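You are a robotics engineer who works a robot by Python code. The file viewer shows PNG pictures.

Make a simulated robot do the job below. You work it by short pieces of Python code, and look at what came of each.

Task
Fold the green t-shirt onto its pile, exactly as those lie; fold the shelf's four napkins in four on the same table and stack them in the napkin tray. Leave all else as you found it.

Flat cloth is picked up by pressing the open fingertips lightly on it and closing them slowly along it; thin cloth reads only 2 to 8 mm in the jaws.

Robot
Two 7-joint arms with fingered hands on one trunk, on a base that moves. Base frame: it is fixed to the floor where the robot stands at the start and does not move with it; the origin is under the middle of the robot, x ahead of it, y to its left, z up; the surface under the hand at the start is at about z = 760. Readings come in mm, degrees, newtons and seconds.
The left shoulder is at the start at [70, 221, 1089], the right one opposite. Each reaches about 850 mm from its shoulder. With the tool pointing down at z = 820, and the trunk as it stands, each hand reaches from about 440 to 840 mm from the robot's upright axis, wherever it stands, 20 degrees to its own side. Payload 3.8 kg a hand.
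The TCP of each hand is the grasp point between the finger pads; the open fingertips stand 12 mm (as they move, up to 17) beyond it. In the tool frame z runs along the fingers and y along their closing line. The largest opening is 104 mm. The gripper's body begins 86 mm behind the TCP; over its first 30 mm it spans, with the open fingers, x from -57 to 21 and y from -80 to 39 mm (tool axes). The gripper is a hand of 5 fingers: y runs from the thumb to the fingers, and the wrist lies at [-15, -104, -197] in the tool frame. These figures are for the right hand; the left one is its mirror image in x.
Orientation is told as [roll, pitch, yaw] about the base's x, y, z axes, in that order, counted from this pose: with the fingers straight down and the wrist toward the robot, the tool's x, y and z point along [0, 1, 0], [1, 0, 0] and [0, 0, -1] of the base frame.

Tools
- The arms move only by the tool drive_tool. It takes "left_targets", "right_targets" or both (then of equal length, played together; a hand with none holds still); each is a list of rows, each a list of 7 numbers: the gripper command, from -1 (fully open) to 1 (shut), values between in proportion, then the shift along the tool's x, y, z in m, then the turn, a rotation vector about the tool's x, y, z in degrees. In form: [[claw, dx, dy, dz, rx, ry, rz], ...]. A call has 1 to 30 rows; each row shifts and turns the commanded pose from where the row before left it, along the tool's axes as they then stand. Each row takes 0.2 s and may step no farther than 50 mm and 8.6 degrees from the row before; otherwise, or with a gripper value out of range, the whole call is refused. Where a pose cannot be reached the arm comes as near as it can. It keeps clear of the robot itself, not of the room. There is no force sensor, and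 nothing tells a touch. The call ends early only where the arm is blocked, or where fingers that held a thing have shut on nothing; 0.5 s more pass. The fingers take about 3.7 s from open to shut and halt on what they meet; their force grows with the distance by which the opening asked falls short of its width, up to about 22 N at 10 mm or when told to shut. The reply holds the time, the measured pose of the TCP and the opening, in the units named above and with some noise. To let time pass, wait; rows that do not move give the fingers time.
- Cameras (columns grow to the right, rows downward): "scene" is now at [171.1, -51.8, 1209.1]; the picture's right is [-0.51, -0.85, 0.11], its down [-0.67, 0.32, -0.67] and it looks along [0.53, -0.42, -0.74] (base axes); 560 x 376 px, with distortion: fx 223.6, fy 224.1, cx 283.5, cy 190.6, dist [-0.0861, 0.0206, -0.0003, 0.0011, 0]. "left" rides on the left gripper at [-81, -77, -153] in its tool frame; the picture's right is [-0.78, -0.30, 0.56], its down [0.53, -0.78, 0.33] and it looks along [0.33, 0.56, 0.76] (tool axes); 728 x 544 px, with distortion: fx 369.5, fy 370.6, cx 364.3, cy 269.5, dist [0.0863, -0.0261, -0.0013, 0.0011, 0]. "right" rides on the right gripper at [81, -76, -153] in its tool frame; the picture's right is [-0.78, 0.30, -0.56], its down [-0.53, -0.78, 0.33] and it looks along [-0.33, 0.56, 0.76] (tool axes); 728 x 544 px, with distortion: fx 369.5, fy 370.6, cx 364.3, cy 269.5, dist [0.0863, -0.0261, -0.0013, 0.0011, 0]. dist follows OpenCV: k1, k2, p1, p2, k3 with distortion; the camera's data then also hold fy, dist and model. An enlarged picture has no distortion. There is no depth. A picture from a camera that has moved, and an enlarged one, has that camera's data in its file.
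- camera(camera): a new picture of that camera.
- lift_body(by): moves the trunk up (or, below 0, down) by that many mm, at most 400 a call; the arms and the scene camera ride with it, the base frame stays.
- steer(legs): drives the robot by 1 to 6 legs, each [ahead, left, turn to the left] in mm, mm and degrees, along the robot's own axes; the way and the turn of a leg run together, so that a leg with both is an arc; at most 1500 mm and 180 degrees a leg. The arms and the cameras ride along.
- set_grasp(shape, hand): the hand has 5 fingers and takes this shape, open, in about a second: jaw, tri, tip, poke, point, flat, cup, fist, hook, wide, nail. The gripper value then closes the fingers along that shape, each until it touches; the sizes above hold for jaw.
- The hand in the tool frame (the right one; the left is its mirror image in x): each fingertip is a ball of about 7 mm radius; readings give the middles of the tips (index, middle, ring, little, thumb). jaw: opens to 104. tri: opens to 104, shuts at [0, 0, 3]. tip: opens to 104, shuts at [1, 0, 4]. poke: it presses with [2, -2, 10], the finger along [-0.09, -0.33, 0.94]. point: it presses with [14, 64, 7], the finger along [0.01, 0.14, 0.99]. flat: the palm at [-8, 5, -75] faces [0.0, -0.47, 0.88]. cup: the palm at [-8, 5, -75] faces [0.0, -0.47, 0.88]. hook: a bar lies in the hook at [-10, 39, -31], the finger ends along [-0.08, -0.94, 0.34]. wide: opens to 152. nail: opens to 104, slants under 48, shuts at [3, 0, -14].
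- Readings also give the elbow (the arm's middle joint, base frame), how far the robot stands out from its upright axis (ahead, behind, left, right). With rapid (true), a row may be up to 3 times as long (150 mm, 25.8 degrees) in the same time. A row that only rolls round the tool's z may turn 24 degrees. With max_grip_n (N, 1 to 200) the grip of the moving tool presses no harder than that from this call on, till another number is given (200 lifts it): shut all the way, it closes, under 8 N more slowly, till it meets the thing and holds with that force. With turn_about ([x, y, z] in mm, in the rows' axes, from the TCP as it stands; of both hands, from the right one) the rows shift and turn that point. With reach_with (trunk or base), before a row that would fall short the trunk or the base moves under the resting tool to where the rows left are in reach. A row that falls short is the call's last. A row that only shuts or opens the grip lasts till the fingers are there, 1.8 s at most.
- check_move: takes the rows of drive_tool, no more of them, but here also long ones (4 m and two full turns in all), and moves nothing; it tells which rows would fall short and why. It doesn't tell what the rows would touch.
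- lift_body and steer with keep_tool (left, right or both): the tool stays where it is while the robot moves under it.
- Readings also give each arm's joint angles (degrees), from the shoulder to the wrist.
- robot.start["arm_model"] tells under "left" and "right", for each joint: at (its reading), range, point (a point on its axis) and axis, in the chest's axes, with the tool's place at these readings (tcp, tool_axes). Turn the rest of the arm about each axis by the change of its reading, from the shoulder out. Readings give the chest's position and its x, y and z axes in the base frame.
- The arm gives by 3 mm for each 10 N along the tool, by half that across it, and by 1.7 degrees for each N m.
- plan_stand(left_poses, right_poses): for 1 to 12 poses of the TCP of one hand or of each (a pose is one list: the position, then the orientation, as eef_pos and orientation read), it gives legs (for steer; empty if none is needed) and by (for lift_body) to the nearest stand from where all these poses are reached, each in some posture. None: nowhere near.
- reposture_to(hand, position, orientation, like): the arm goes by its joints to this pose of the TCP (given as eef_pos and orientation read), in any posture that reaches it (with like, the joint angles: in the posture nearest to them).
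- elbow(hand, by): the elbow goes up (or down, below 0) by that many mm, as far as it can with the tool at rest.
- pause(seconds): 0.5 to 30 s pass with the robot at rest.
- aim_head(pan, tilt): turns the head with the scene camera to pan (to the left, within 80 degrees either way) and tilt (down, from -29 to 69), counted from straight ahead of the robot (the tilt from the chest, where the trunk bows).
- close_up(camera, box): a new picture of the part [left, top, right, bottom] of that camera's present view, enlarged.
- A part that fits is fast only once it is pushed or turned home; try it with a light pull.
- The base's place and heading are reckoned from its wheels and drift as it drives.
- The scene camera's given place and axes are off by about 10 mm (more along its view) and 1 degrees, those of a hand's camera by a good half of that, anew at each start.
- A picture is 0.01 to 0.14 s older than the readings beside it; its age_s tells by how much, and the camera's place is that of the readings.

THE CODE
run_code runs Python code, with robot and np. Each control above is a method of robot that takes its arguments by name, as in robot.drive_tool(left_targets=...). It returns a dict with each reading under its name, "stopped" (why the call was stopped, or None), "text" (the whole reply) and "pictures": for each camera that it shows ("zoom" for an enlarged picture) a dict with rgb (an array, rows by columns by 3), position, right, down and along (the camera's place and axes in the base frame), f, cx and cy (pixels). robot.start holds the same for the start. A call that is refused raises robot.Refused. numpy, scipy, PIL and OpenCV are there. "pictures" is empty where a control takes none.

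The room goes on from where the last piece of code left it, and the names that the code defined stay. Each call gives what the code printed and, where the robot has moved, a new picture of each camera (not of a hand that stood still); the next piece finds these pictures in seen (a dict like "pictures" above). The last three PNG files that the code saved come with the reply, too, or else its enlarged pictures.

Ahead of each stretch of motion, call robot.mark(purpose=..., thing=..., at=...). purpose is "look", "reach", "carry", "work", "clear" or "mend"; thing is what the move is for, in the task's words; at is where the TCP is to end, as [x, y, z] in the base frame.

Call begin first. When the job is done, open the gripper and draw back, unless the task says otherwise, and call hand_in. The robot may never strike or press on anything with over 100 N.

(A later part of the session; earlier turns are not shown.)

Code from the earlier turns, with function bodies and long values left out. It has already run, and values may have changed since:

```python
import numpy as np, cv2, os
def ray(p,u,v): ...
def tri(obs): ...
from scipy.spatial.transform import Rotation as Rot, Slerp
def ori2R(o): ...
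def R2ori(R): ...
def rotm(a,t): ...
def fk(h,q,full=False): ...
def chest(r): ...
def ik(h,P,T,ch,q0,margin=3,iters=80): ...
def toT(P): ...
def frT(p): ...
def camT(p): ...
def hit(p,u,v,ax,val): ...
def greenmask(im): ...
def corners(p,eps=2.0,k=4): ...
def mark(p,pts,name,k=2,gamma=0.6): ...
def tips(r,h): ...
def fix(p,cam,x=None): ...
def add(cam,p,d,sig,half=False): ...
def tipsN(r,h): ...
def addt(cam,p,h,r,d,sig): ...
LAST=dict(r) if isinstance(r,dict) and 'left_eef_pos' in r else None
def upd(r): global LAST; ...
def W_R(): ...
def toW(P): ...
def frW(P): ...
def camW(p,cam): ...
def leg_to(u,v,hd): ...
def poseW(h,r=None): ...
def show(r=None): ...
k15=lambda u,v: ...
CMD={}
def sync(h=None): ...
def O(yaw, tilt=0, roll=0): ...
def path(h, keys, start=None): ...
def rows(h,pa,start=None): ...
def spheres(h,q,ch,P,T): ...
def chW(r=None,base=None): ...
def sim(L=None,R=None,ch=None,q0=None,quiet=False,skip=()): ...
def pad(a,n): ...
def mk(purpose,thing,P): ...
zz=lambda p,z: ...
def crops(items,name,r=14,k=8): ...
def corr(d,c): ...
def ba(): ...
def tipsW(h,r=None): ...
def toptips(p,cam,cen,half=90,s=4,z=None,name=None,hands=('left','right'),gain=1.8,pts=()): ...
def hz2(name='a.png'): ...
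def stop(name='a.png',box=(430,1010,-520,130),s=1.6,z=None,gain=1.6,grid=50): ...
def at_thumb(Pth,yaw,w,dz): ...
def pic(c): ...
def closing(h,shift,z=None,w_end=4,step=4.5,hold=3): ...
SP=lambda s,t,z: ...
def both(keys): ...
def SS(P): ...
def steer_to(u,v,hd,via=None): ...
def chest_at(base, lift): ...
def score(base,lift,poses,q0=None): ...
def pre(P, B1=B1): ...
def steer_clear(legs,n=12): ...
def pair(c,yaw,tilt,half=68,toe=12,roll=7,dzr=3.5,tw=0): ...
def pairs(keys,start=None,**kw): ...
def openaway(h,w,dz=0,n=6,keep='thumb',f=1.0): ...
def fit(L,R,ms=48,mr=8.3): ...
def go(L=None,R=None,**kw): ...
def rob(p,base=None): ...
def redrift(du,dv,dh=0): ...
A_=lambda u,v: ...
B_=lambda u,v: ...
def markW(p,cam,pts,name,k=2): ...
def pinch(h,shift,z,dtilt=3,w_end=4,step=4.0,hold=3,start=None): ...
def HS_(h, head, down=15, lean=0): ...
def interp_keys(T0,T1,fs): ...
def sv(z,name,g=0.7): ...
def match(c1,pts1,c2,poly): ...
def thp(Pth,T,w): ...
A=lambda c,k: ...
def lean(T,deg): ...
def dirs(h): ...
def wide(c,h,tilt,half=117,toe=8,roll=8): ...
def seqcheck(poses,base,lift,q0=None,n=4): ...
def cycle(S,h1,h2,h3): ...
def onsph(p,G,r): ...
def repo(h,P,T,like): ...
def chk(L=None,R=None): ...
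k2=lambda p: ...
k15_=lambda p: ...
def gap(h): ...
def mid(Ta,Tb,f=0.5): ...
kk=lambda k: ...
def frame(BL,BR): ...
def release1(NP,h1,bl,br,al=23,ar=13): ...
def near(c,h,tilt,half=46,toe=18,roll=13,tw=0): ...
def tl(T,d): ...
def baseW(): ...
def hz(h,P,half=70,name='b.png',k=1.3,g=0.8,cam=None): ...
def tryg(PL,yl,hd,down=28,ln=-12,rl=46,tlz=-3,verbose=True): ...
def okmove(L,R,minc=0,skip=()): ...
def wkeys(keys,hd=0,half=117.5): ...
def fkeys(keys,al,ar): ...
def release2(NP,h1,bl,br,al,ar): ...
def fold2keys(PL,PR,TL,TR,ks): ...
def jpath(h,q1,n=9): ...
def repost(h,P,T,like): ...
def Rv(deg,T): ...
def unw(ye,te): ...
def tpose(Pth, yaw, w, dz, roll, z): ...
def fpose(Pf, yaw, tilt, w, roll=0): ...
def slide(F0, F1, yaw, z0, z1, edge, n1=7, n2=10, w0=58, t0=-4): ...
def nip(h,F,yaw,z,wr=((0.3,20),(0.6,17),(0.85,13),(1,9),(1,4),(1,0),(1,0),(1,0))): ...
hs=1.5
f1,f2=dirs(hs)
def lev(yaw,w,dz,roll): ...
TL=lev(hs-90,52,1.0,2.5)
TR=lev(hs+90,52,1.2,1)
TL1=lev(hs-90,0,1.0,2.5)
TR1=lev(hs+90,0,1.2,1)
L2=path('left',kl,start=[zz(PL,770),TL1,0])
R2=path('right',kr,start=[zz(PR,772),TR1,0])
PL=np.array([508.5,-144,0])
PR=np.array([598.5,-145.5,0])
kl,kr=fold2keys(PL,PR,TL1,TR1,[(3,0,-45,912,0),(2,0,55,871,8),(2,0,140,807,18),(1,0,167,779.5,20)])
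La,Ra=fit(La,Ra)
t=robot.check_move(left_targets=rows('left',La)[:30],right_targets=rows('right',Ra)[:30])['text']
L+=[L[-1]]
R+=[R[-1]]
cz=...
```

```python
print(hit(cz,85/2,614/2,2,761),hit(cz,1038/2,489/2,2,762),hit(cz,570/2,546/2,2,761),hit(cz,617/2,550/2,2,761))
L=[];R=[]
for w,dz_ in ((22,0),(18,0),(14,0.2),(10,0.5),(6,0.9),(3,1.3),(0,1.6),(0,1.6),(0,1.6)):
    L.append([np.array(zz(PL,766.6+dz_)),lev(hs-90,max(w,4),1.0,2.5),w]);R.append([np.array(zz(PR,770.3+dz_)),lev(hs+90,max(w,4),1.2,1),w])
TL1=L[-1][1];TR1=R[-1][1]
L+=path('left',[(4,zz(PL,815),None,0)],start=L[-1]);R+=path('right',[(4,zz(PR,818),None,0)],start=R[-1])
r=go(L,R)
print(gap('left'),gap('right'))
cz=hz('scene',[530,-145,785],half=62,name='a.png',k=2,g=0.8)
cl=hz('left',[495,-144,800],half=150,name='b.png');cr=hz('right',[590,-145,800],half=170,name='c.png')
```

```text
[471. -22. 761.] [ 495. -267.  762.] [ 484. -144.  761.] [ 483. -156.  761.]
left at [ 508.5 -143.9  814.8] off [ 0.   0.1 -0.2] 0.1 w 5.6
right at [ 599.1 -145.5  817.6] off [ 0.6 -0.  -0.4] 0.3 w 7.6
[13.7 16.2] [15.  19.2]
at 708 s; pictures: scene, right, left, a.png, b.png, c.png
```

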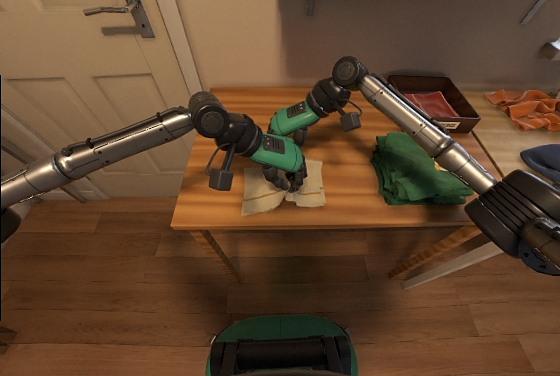

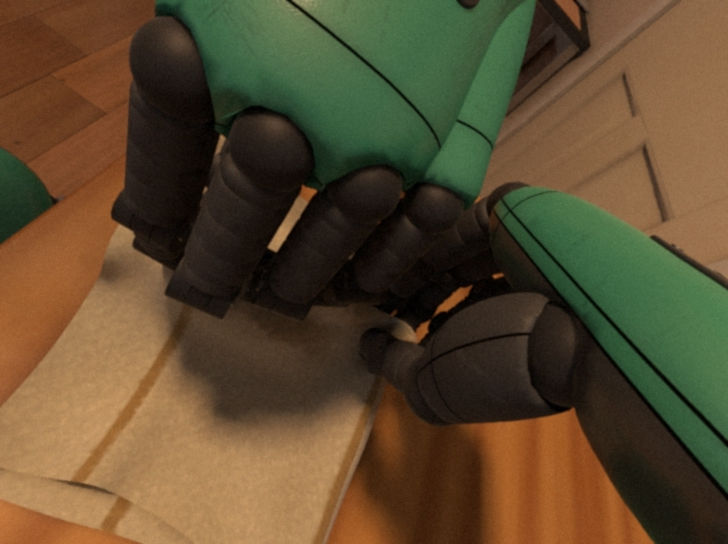

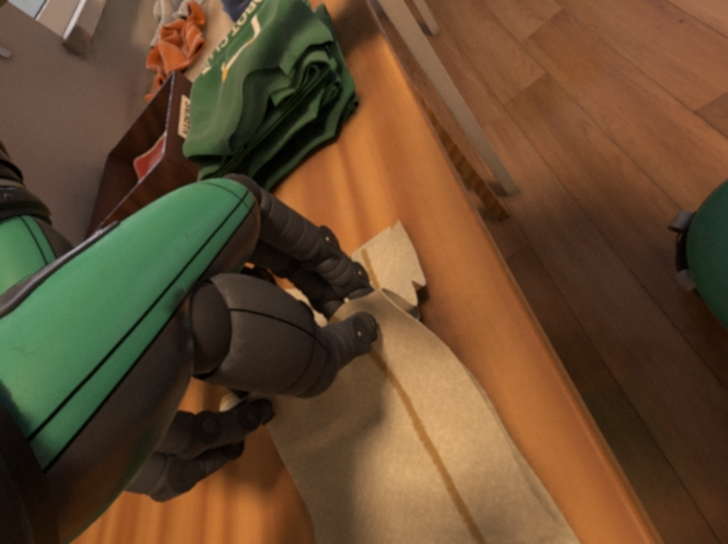

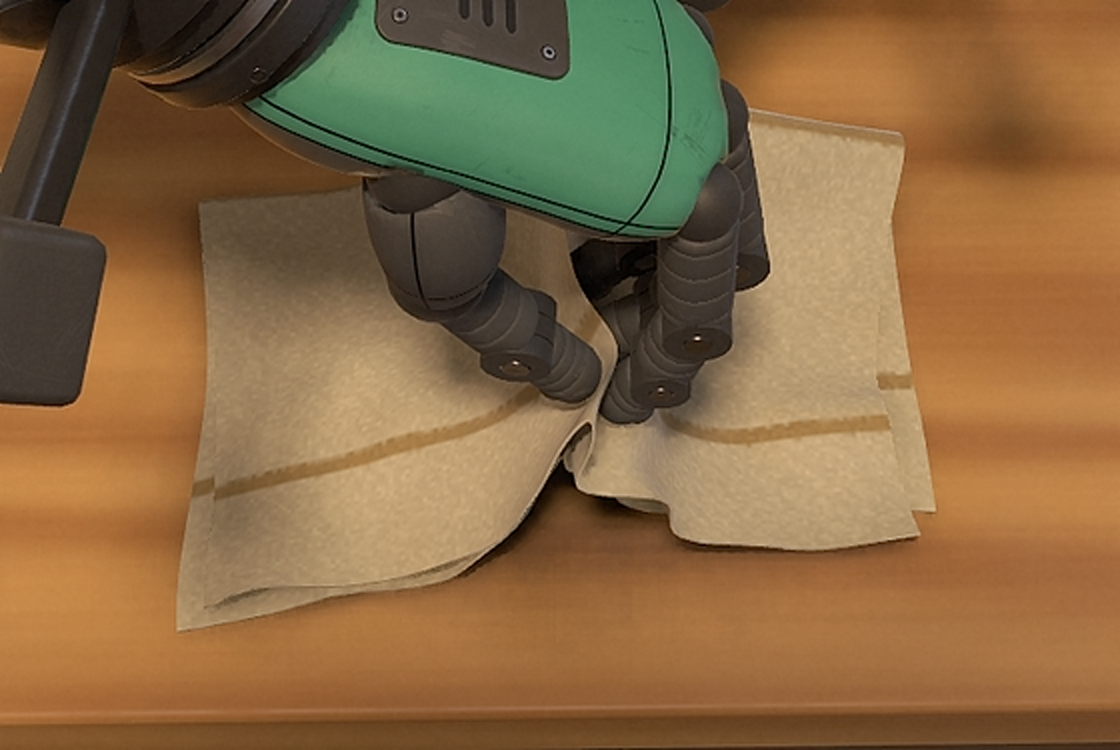

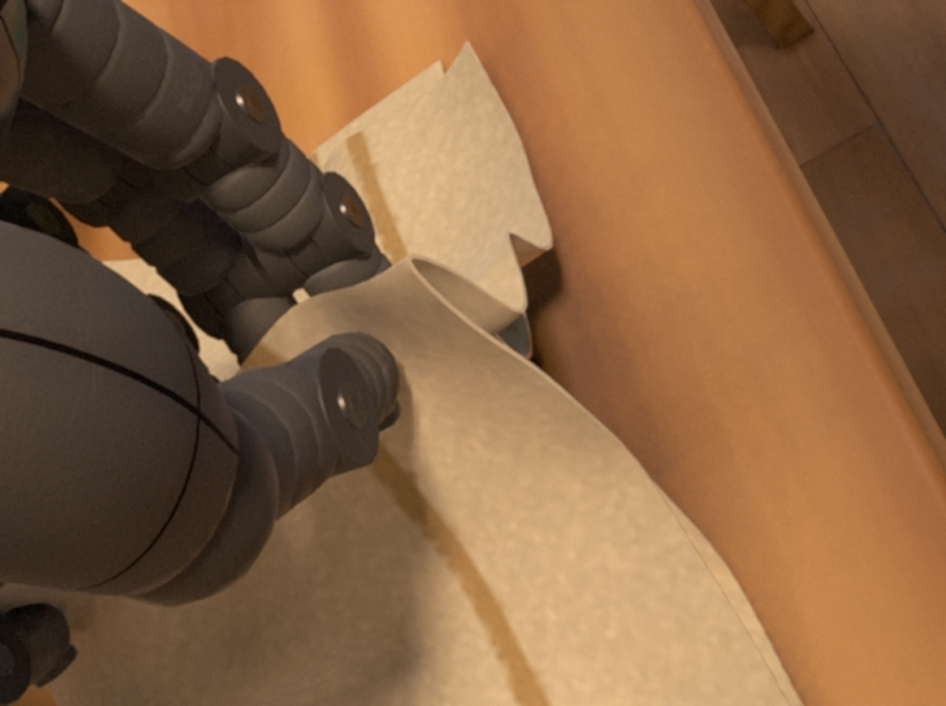

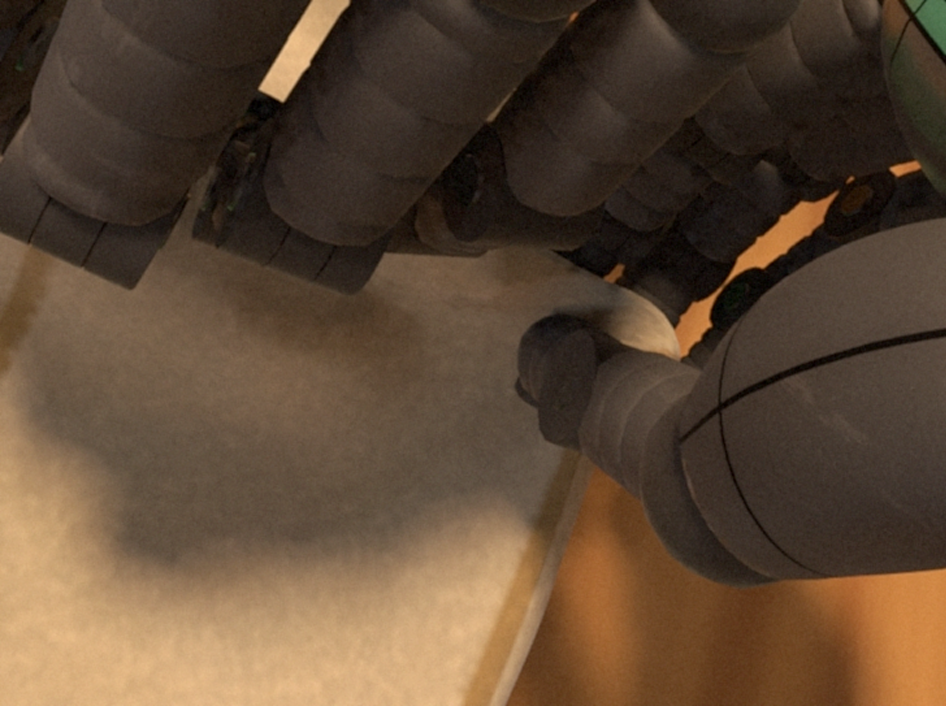

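```python
kl,kr=fold2keys(PL,PR,TL1,TR1,[(3,0,-20,868,0),(4,0,-42,914,0),(3,0,-42,915,0)])
L=path('left',kl);R=path('right',kr)
r=go(L,R)
print(gap('left'),gap('right'))
cz=hz('scene',[520,-185,830],half=75,name='a.png',k=2,g=0.8)
cl=hz('left',[495,-185,830],half=230,name='b.png');cr=hz('right',[560,-185,830],half=260,name='c.png')
```

```text
left at [ 509.9 -185.9  915.5] off [0.3 0.1 0.5] 0.1 w 4.8
right at [ 599.6 -187.1  917.9] off [-0.   0.4  0.4] 0.3 w 6.8
[13.7 15.6] [15.9 19.4]
at 712 s; pictures: scene, right, left, a.png, b.png, c.png
```

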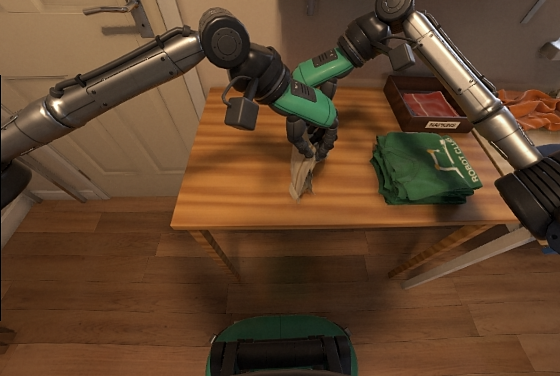

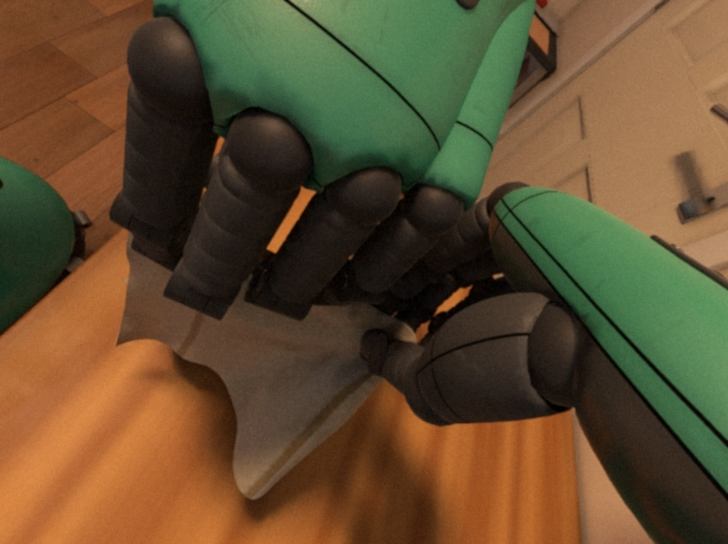

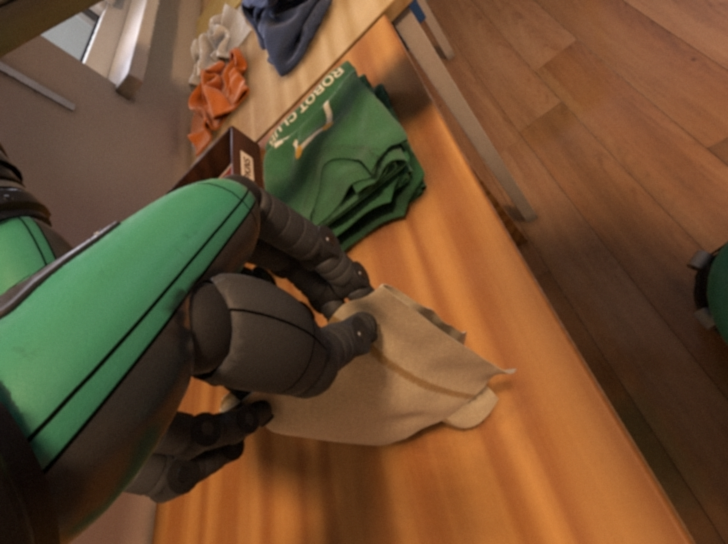

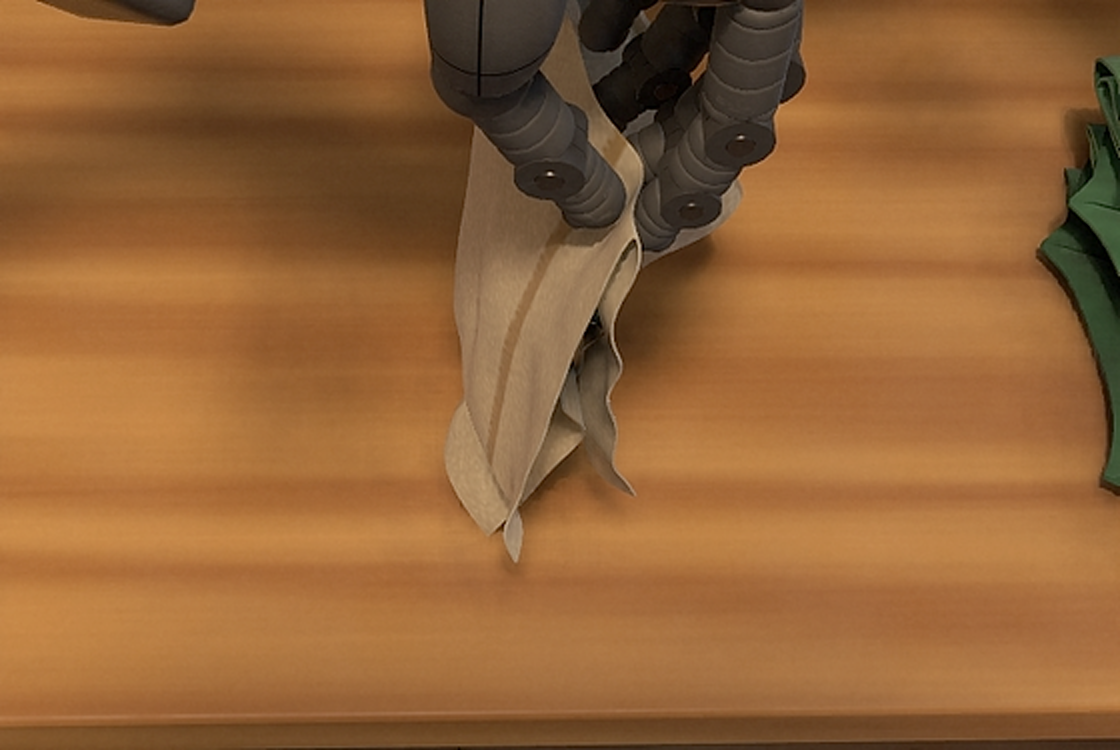

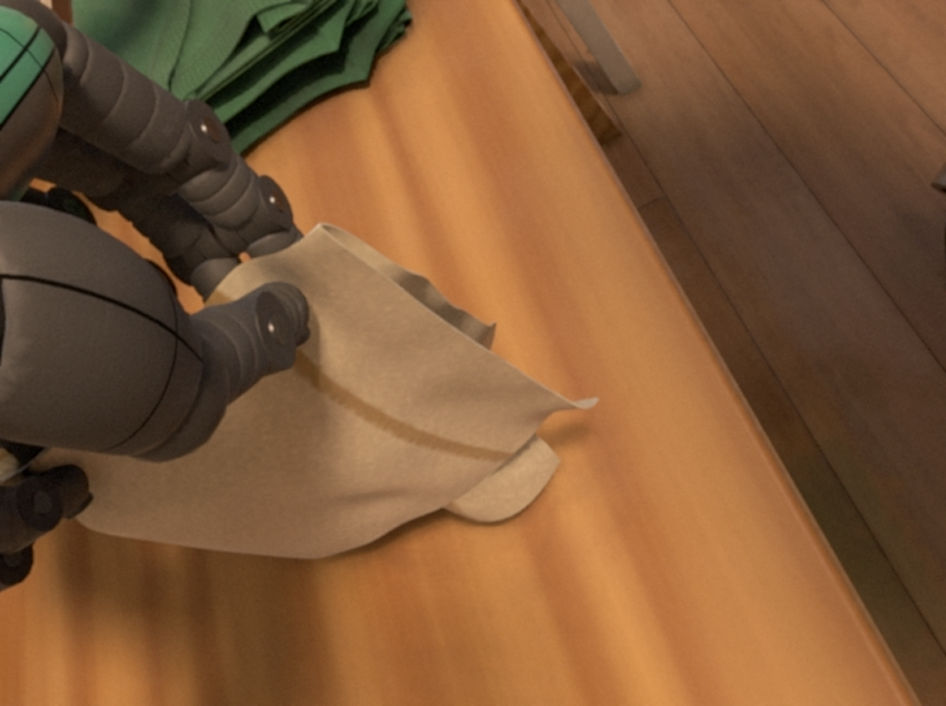

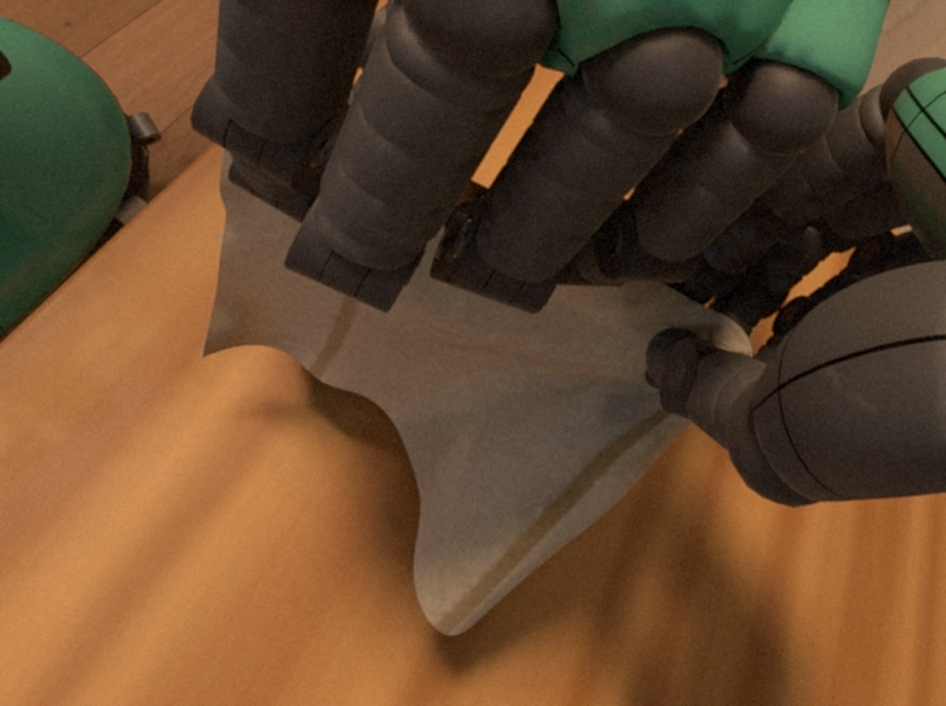

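```python
print(tri([(cz,490/2,533/2),(cl,558/1.3,460/1.3)]),tri([(cz,516/2,562/2),(cl,598/1.3,399/1.3)]),tri([(cz,635/2,495/2),(cl,496/1.3,323/1.3),(cr,203/1.3,356/1.3)]))
c2=hz('scene',[495,-185,835],half=40,name='a.png',k=2,g=0.55)
print(np.array(LAST['left_fingertips']))
```

```text
(array([ 506.1, -166.7,  766.7]), [1.8, 1.8]) (array([ 477.6, -170.9,  798.2]), [1.2, 1.2]) (array([ 499. , -208.4,  797.7]), [1.8, 2.1, 1.3])
[[ -6.2  11.9   3.9]
 [ 11.1   8.6   2.8]
 [ 27.9   6.    0.8]
 [ 42.5   7.1 -12.6]
 [ -1.4  -0.4   0.4]]
at 712 s; pictures: a.png
```

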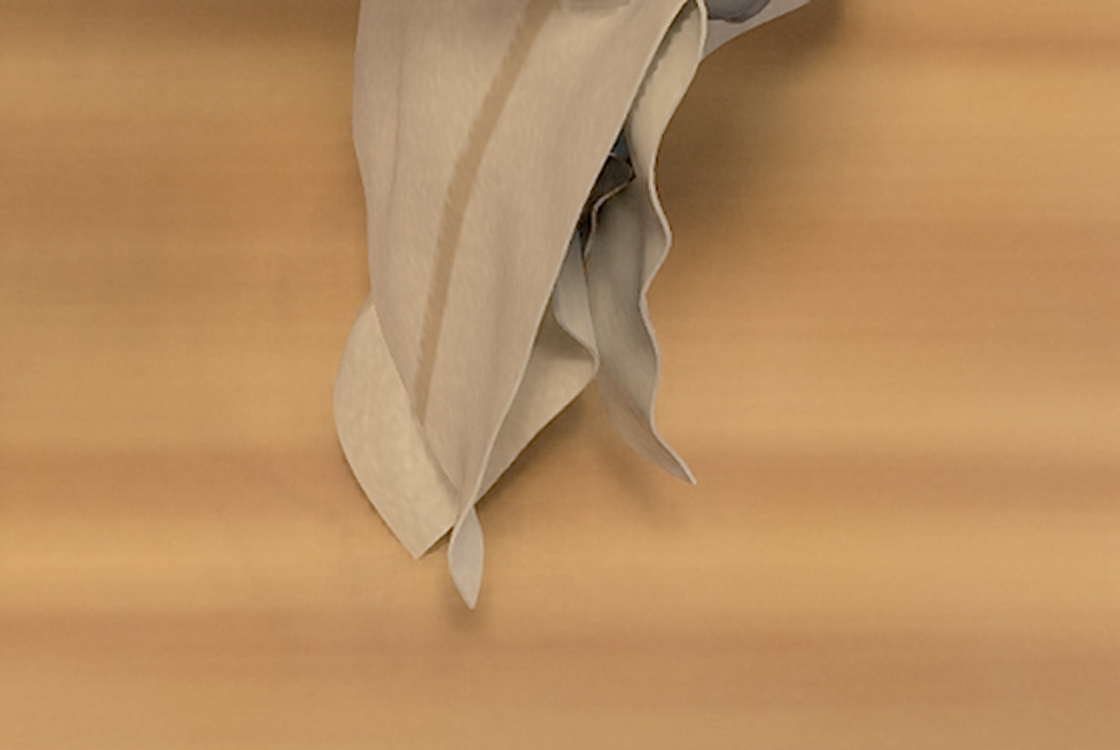

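```python
PL0,TL0=CMD['left'][0].copy(),CMD['left'][1].copy();PR0,TR0=CMD['right'][0].copy(),CMD['right'][1].copy()
def pitched(deg,PRn,off=np.zeros(3)):
    Rm=Rot.from_rotvec(-f2*np.radians(deg)).as_matrix()
    return (np.array(PRn)+Rm@(PL0-PR0+off),Rm@TL0),(np.array(PRn,float),Rm@TR0)
for deg,PRn in ((45,[640,-187,985]),(55,[660,-187,990]),(65,[680,-187,995])):
    kl=[];kr=[]
    for f,n in ((0.25,3),(0.6,3),(1,4)):
        a,b=pitched(deg*f,PR0+(np.array(PRn)-PR0)*min(1,f*1.3));kl.append((n,*a,0));kr.append((n,*b,0))
    L=path('left',kl);R=path('right',kr);print(deg,L[-1][0].round(),L[-1][1][:,2].round(2));okmove(L,R,minc=0)
```

```text
45 [ 578. -185.  920.] [ 0.74 -0.03 -0.67]
ik {'left': (np.float64(0.0), 9), 'right': (np.float64(0.3), 0)} near {'arms': (13, 6, 'hand3', 'hand6')} {'left': [82, 36, -81, 120, 36, -50, -11], 'right': [63, 43, -42, 113, 71, -61, -55]}
10 ['every row is in reach']
55 [ 610. -184.  915.] [ 0.84 -0.03 -0.54]
ik {'left': (np.float64(0.0), 9), 'right': (np.float64(0.0), 9)} near {'arms': (13, 7, 'hand3', 'hand6')} {'left': [78, 35, -81, 117, 22, -46, -11], 'right': [61, 44, -42, 114, 64, -52, -59]}
10 ['every row is in reach']
65 [ 644. -184.  912.] [ 0.92 -0.03 -0.38]
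ik {'left': (np.float64(0.0), 9), 'right': (np.float64(0.0), 9)} near {'arms': (12, 6, 'hand3', 'hand6')} {'left': [73, 33, -80, 112, 8, -40, -11], 'right': [57, 44, -42, 113, 58, -43, -64]}
10 ['every row is in reach']
at 712 s; pictures: scene
```

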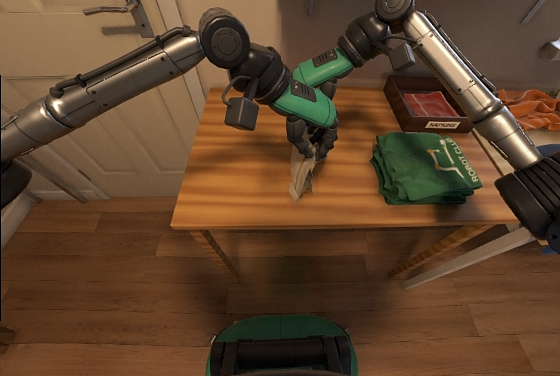

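```python
deg,PRn=50,[645,-187,992]
kl=[];kr=[]
for f,n in ((0.25,3),(0.6,3),(0.9,3),(1,3)):
    a,b=pitched(deg*f,PR0+(np.array(PRn)-PR0)*min(1,f*1.25));kl.append((n,*a,0));kr.append((n,*b,0))
L=path('left',kl);R=path('right',kr);L+=[L[-1]]*3;R+=[R[-1]]*3
mk('mend','beige napkin',L[-1][0])
r=go(L,R)
print(gap('left'),gap('right'))
cz=hz('scene',[610,-187,870],half=75,name='a.png',k=2,g=0.7)
cl=hz('left',[630,-187,870],half=260,name='b.png');cr=hz('right',[660,-187,880],half=300,name='c.png',g=0.65)
```

```text
left at [ 588.6 -184.8  922.4] off [-0.4 -0.2  0.9] 0.3 w 4.8
right at [ 645. -187.  992.] off [0. 0. 0.] 0.3 w 6.8
[13.9 15.6] [16.1 18.4]
at 715 s; pictures: scene, right, left, a.png, b.png, c.png
```

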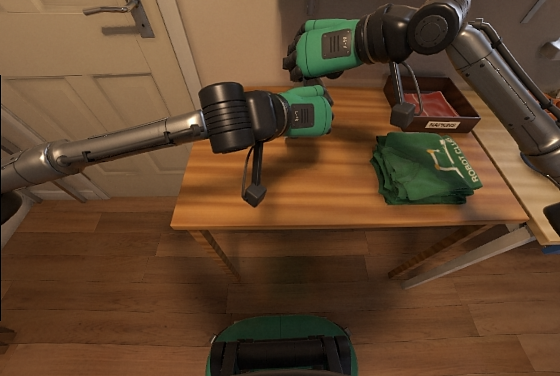

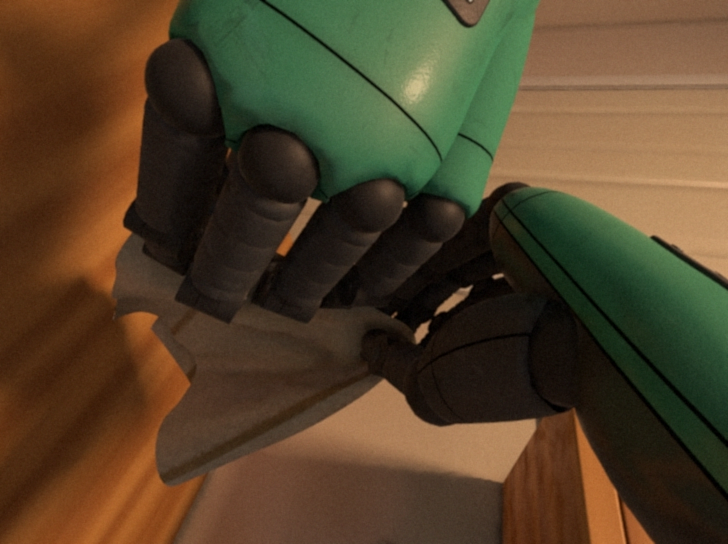

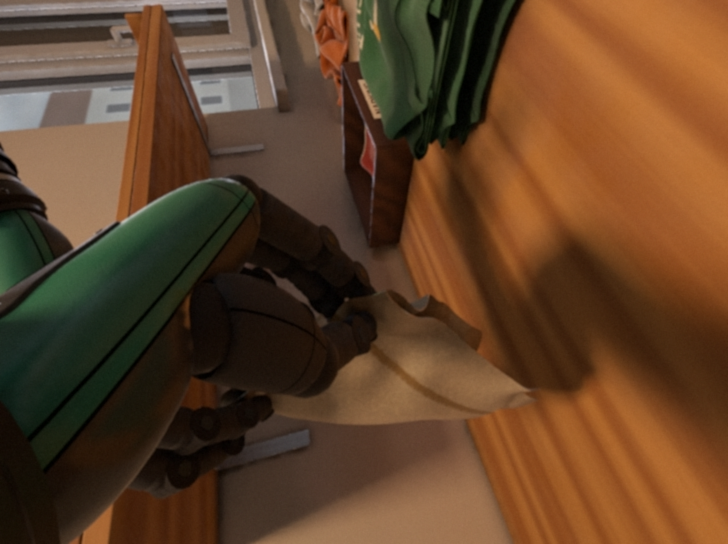

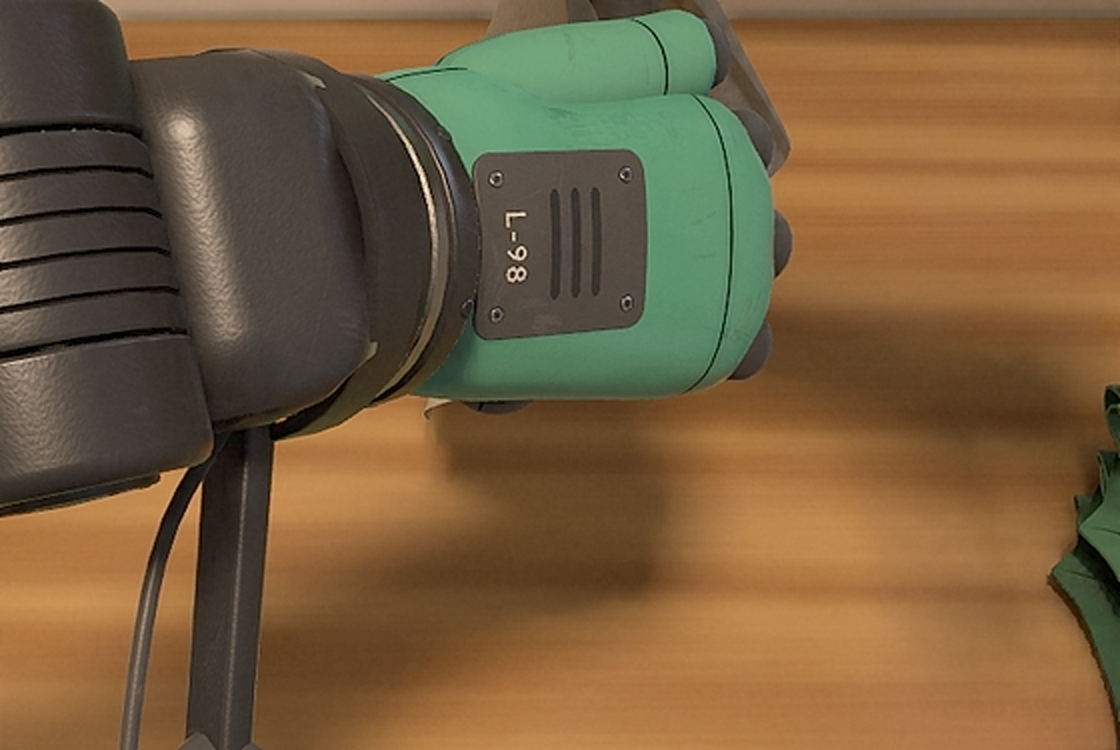

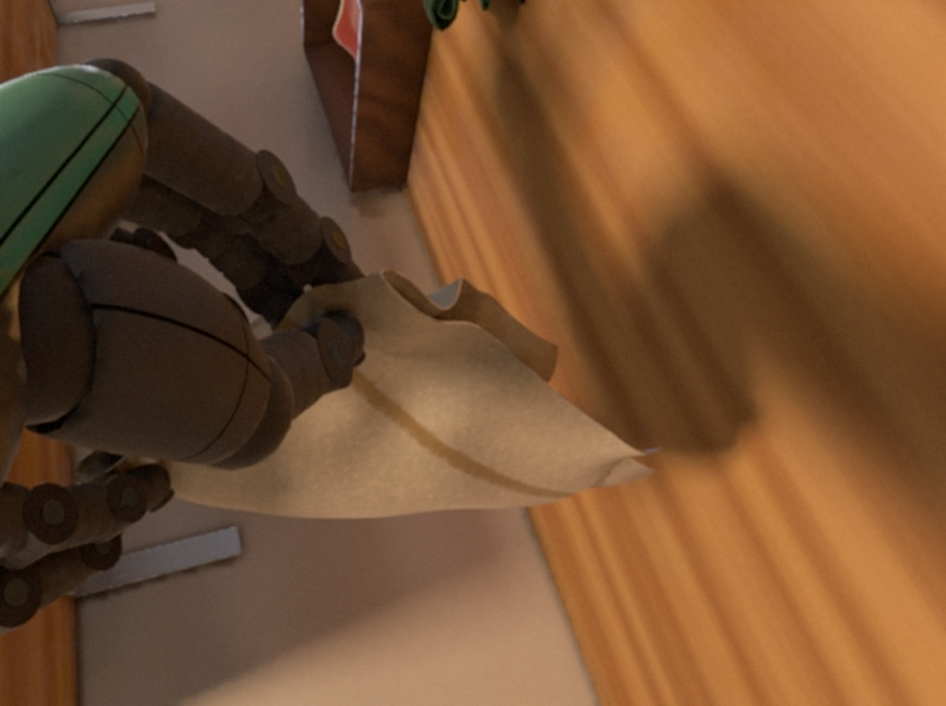

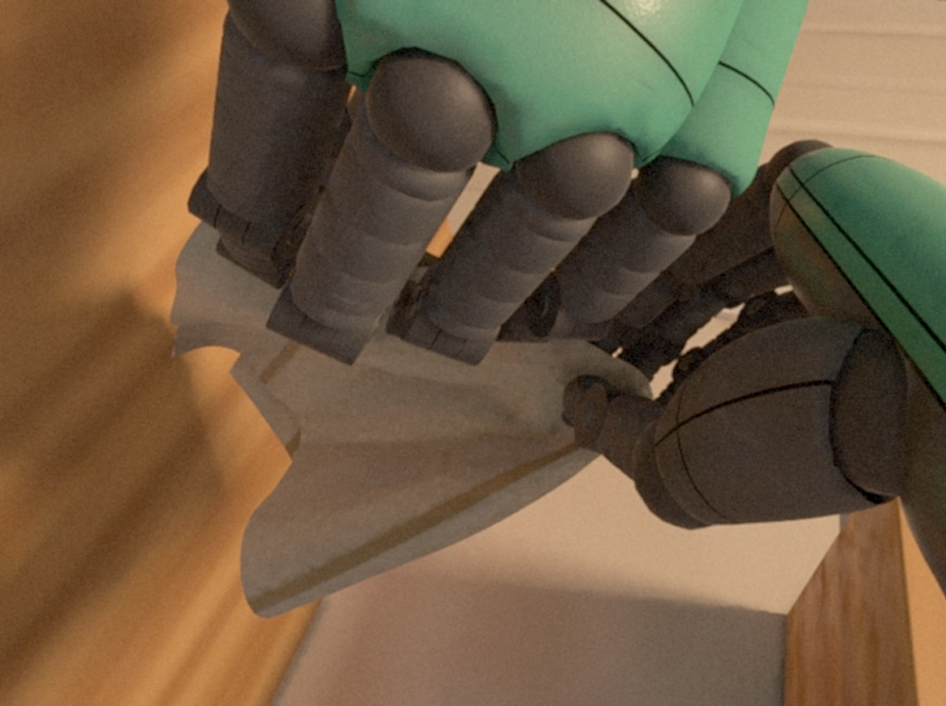

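```python
c1=hz('left',[600,-190,885],half=62,name='a.png',g=0.55)
c2=hz('left',[640,-175,815],half=62,name='b.png',g=0.55)
c3=hz('right',[660,-190,825],half=75,name='c.png',g=0.55)
```

```text
at 715 s; pictures: a.png, b.png, c.png
```

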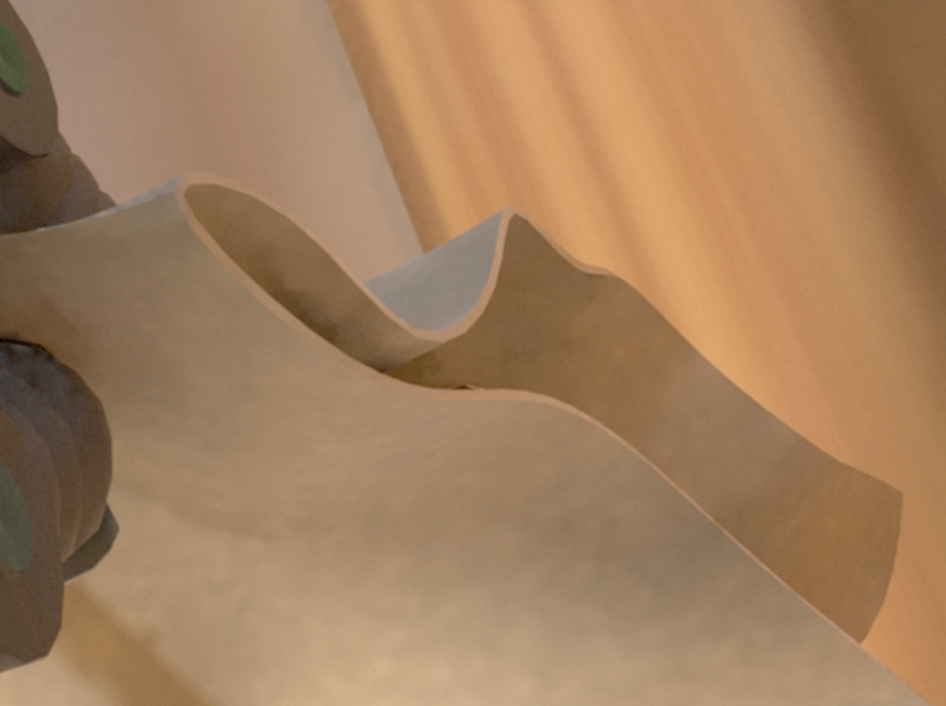

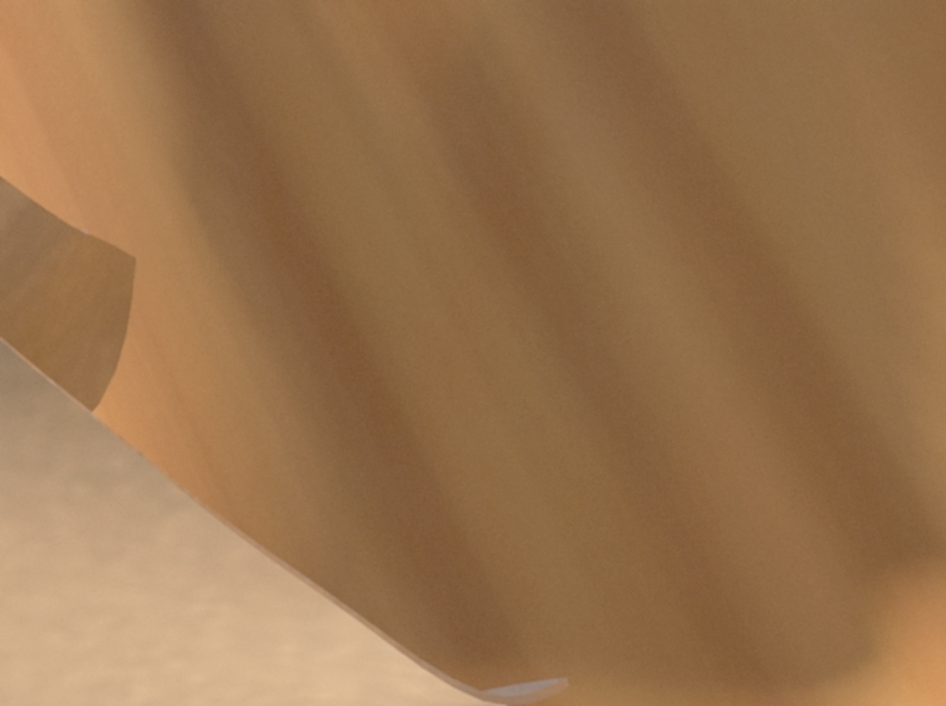

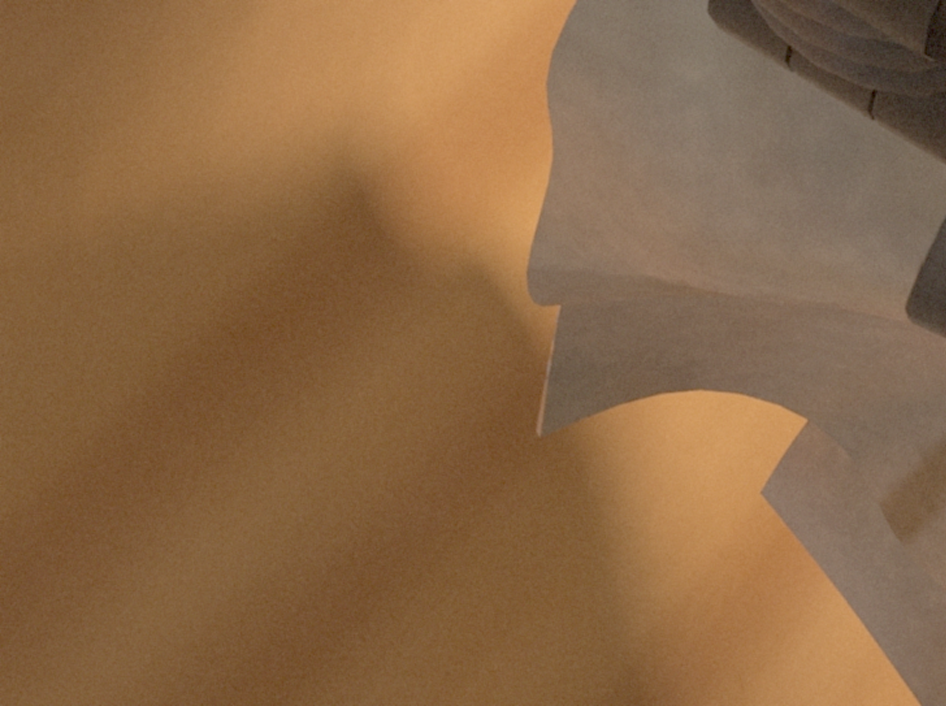

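```python
PRn=[655,-187,998]
a,b=pitched(62,PRn)
L=path('left',[(4,*a,0)]);R=path('right',[(4,*b,0)])
a2=a[0]+a[1]@np.array([0,3,7.])
L+=path('left',[(3,a[0]+a[1]@np.array([0,3,0.]),None,22),(3,a2,None,24),(4,a2,None,24)],start=L[-1])
if okmove(L,R,minc=0):
    r=go(L,R)
    print(gap('left'),gap('right'))
    cl=hz('left',[650,-187,870],half=230,name='b.png',g=0.65);cr=hz('right',[660,-187,880],half=300,name='c.png',g=0.65)
    c1=hz('left',CMD['left'][0]+[5,0,-18],half=90,name='a.png',g=0.55)
```

```text
ik {'left': (np.float64(0.0), 13), 'right': (np.float64(0.0), 13)} near {'arms': (13, 1, 'hand3', 'hand6')} {'left': [75, 34, -82, 116, 11, -44, -10], 'right': [58, 47, -42, 118, 59, -47, -59]}
14 ['every row is in reach']
left at [ 620.6 -188.   914.6] off [-0.6 -0.6  0.1] 0.3 w 23.6
right at [ 655.1 -187.3  998.4] off [ 0.1 -0.3  0.4] 0.3 w 6.8
[39.4 41.2] [16.1 18.4]
at 718 s; pictures: scene, right, left, b.png, c.png, a.png
```

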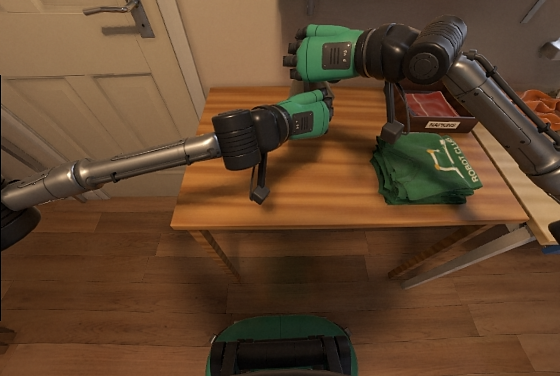

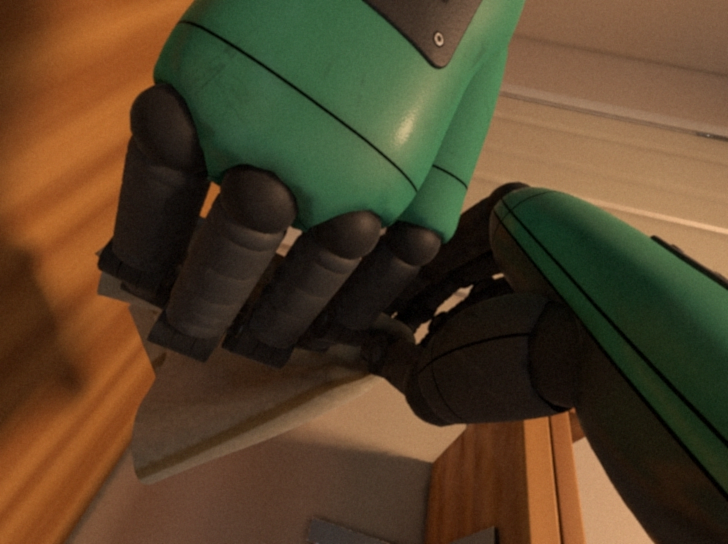

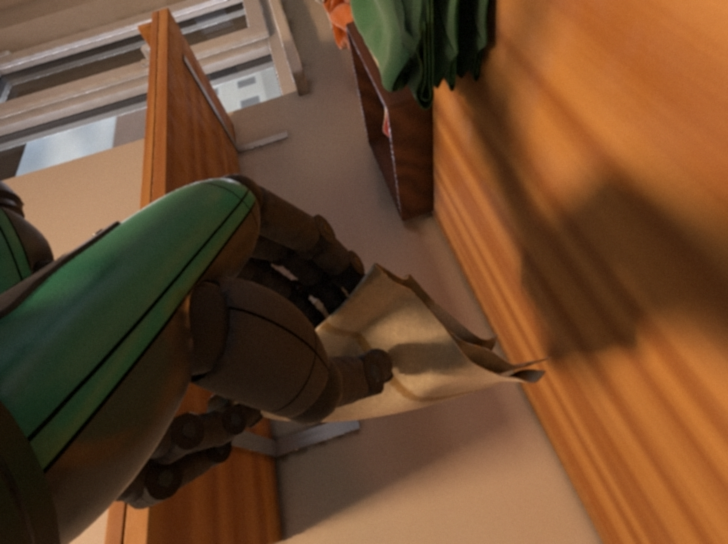

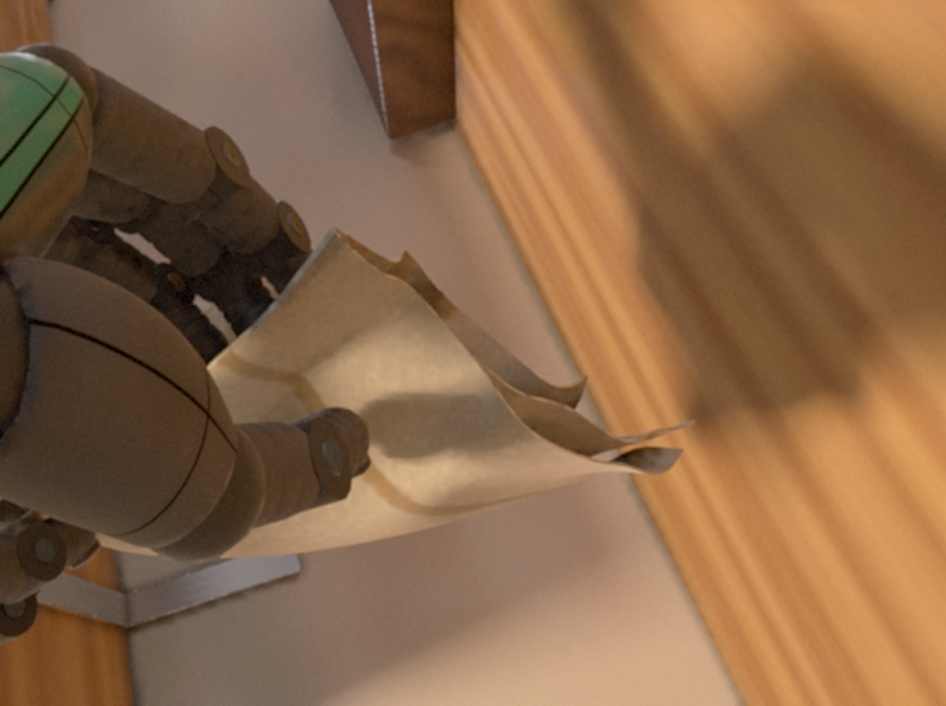

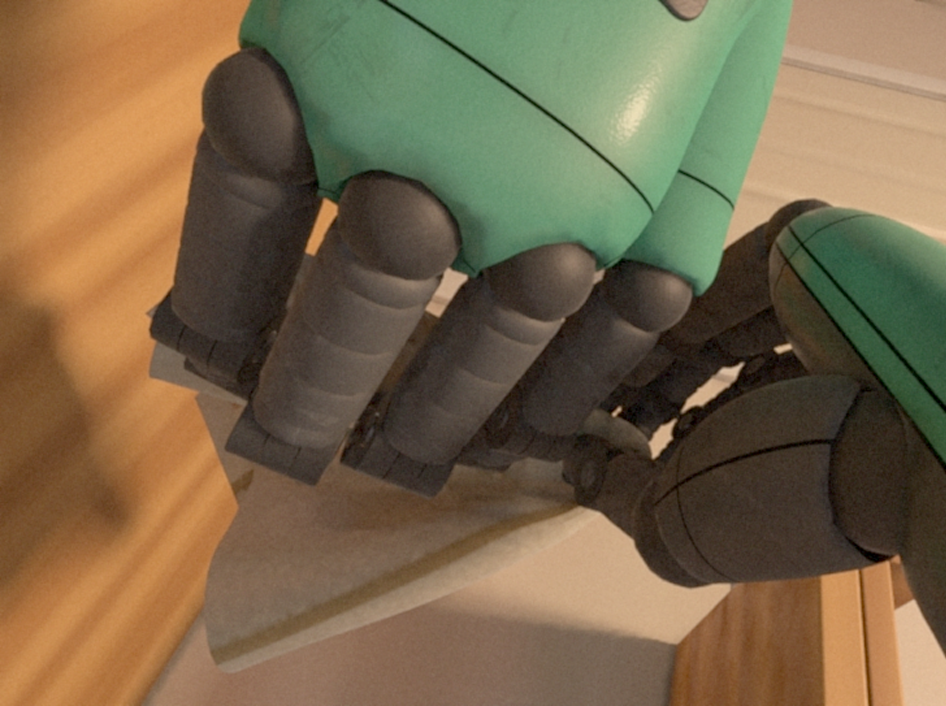

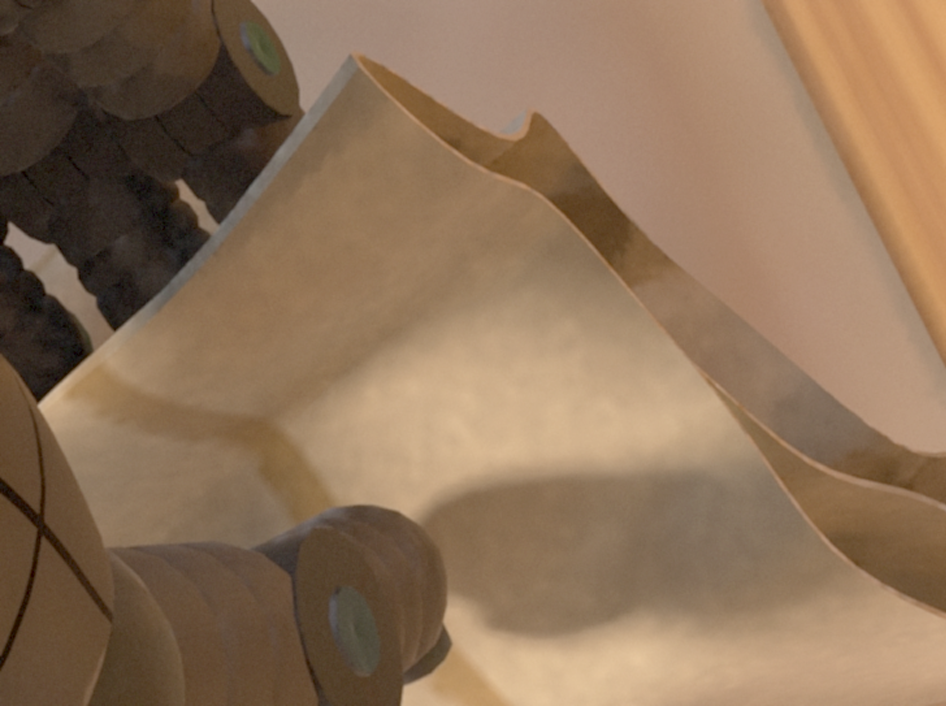

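```python
P_,T_=poseW('left')
def hit_tool(c,x,y,yv,P_,T_):
    o,d=ray(c,x,y);o=T_.T@(o-P_);d=T_.T@d;return (o+d*(yv-o[1])/d[1]).round(1)
for yv in (0,5,10):
    print(yv,[hit_tool(c1,x/1.3,y/1.3,yv,P_,T_).tolist() for x,y in ((355,55),(200,255),(95,375),(545,200),(700,372))])
print([hit_tool(cl,x/1.3,y/1.3,0,P_,T_).tolist() for x,y in ((692,422),(682,450),(586,378))])
c2=hz('left',[665,-180,825],half=70,name='a.png',g=0.55)
```

```text
0 [[-32.9, 0.0, -37.3], [-9.7, 0.0, -26.2], [7.5, 0.0, -19.3], [-31.5, 0.0, -4.3], [-24.3, 0.0, 44.9]]
5 [[-30.2, 5.0, -30.5], [-5.5, 5.0, -18.6], [12.7, 5.0, -11.3], [-28.7, 5.0, 4.6], [-21.1, 5.0, 56.9]]
10 [[-27.5, 10.0, -23.6], [-1.4, 10.0, -11.1], [17.9, 10.0, -3.3], [-25.9, 10.0, 13.6], [-17.9, 10.0, 69.0]]
[[-52.2, 0.0, 231.2], [-38.4, 0.0, 277.2], [-38.8, 0.0, 108.5]]
at 718 s; pictures: a.png
```

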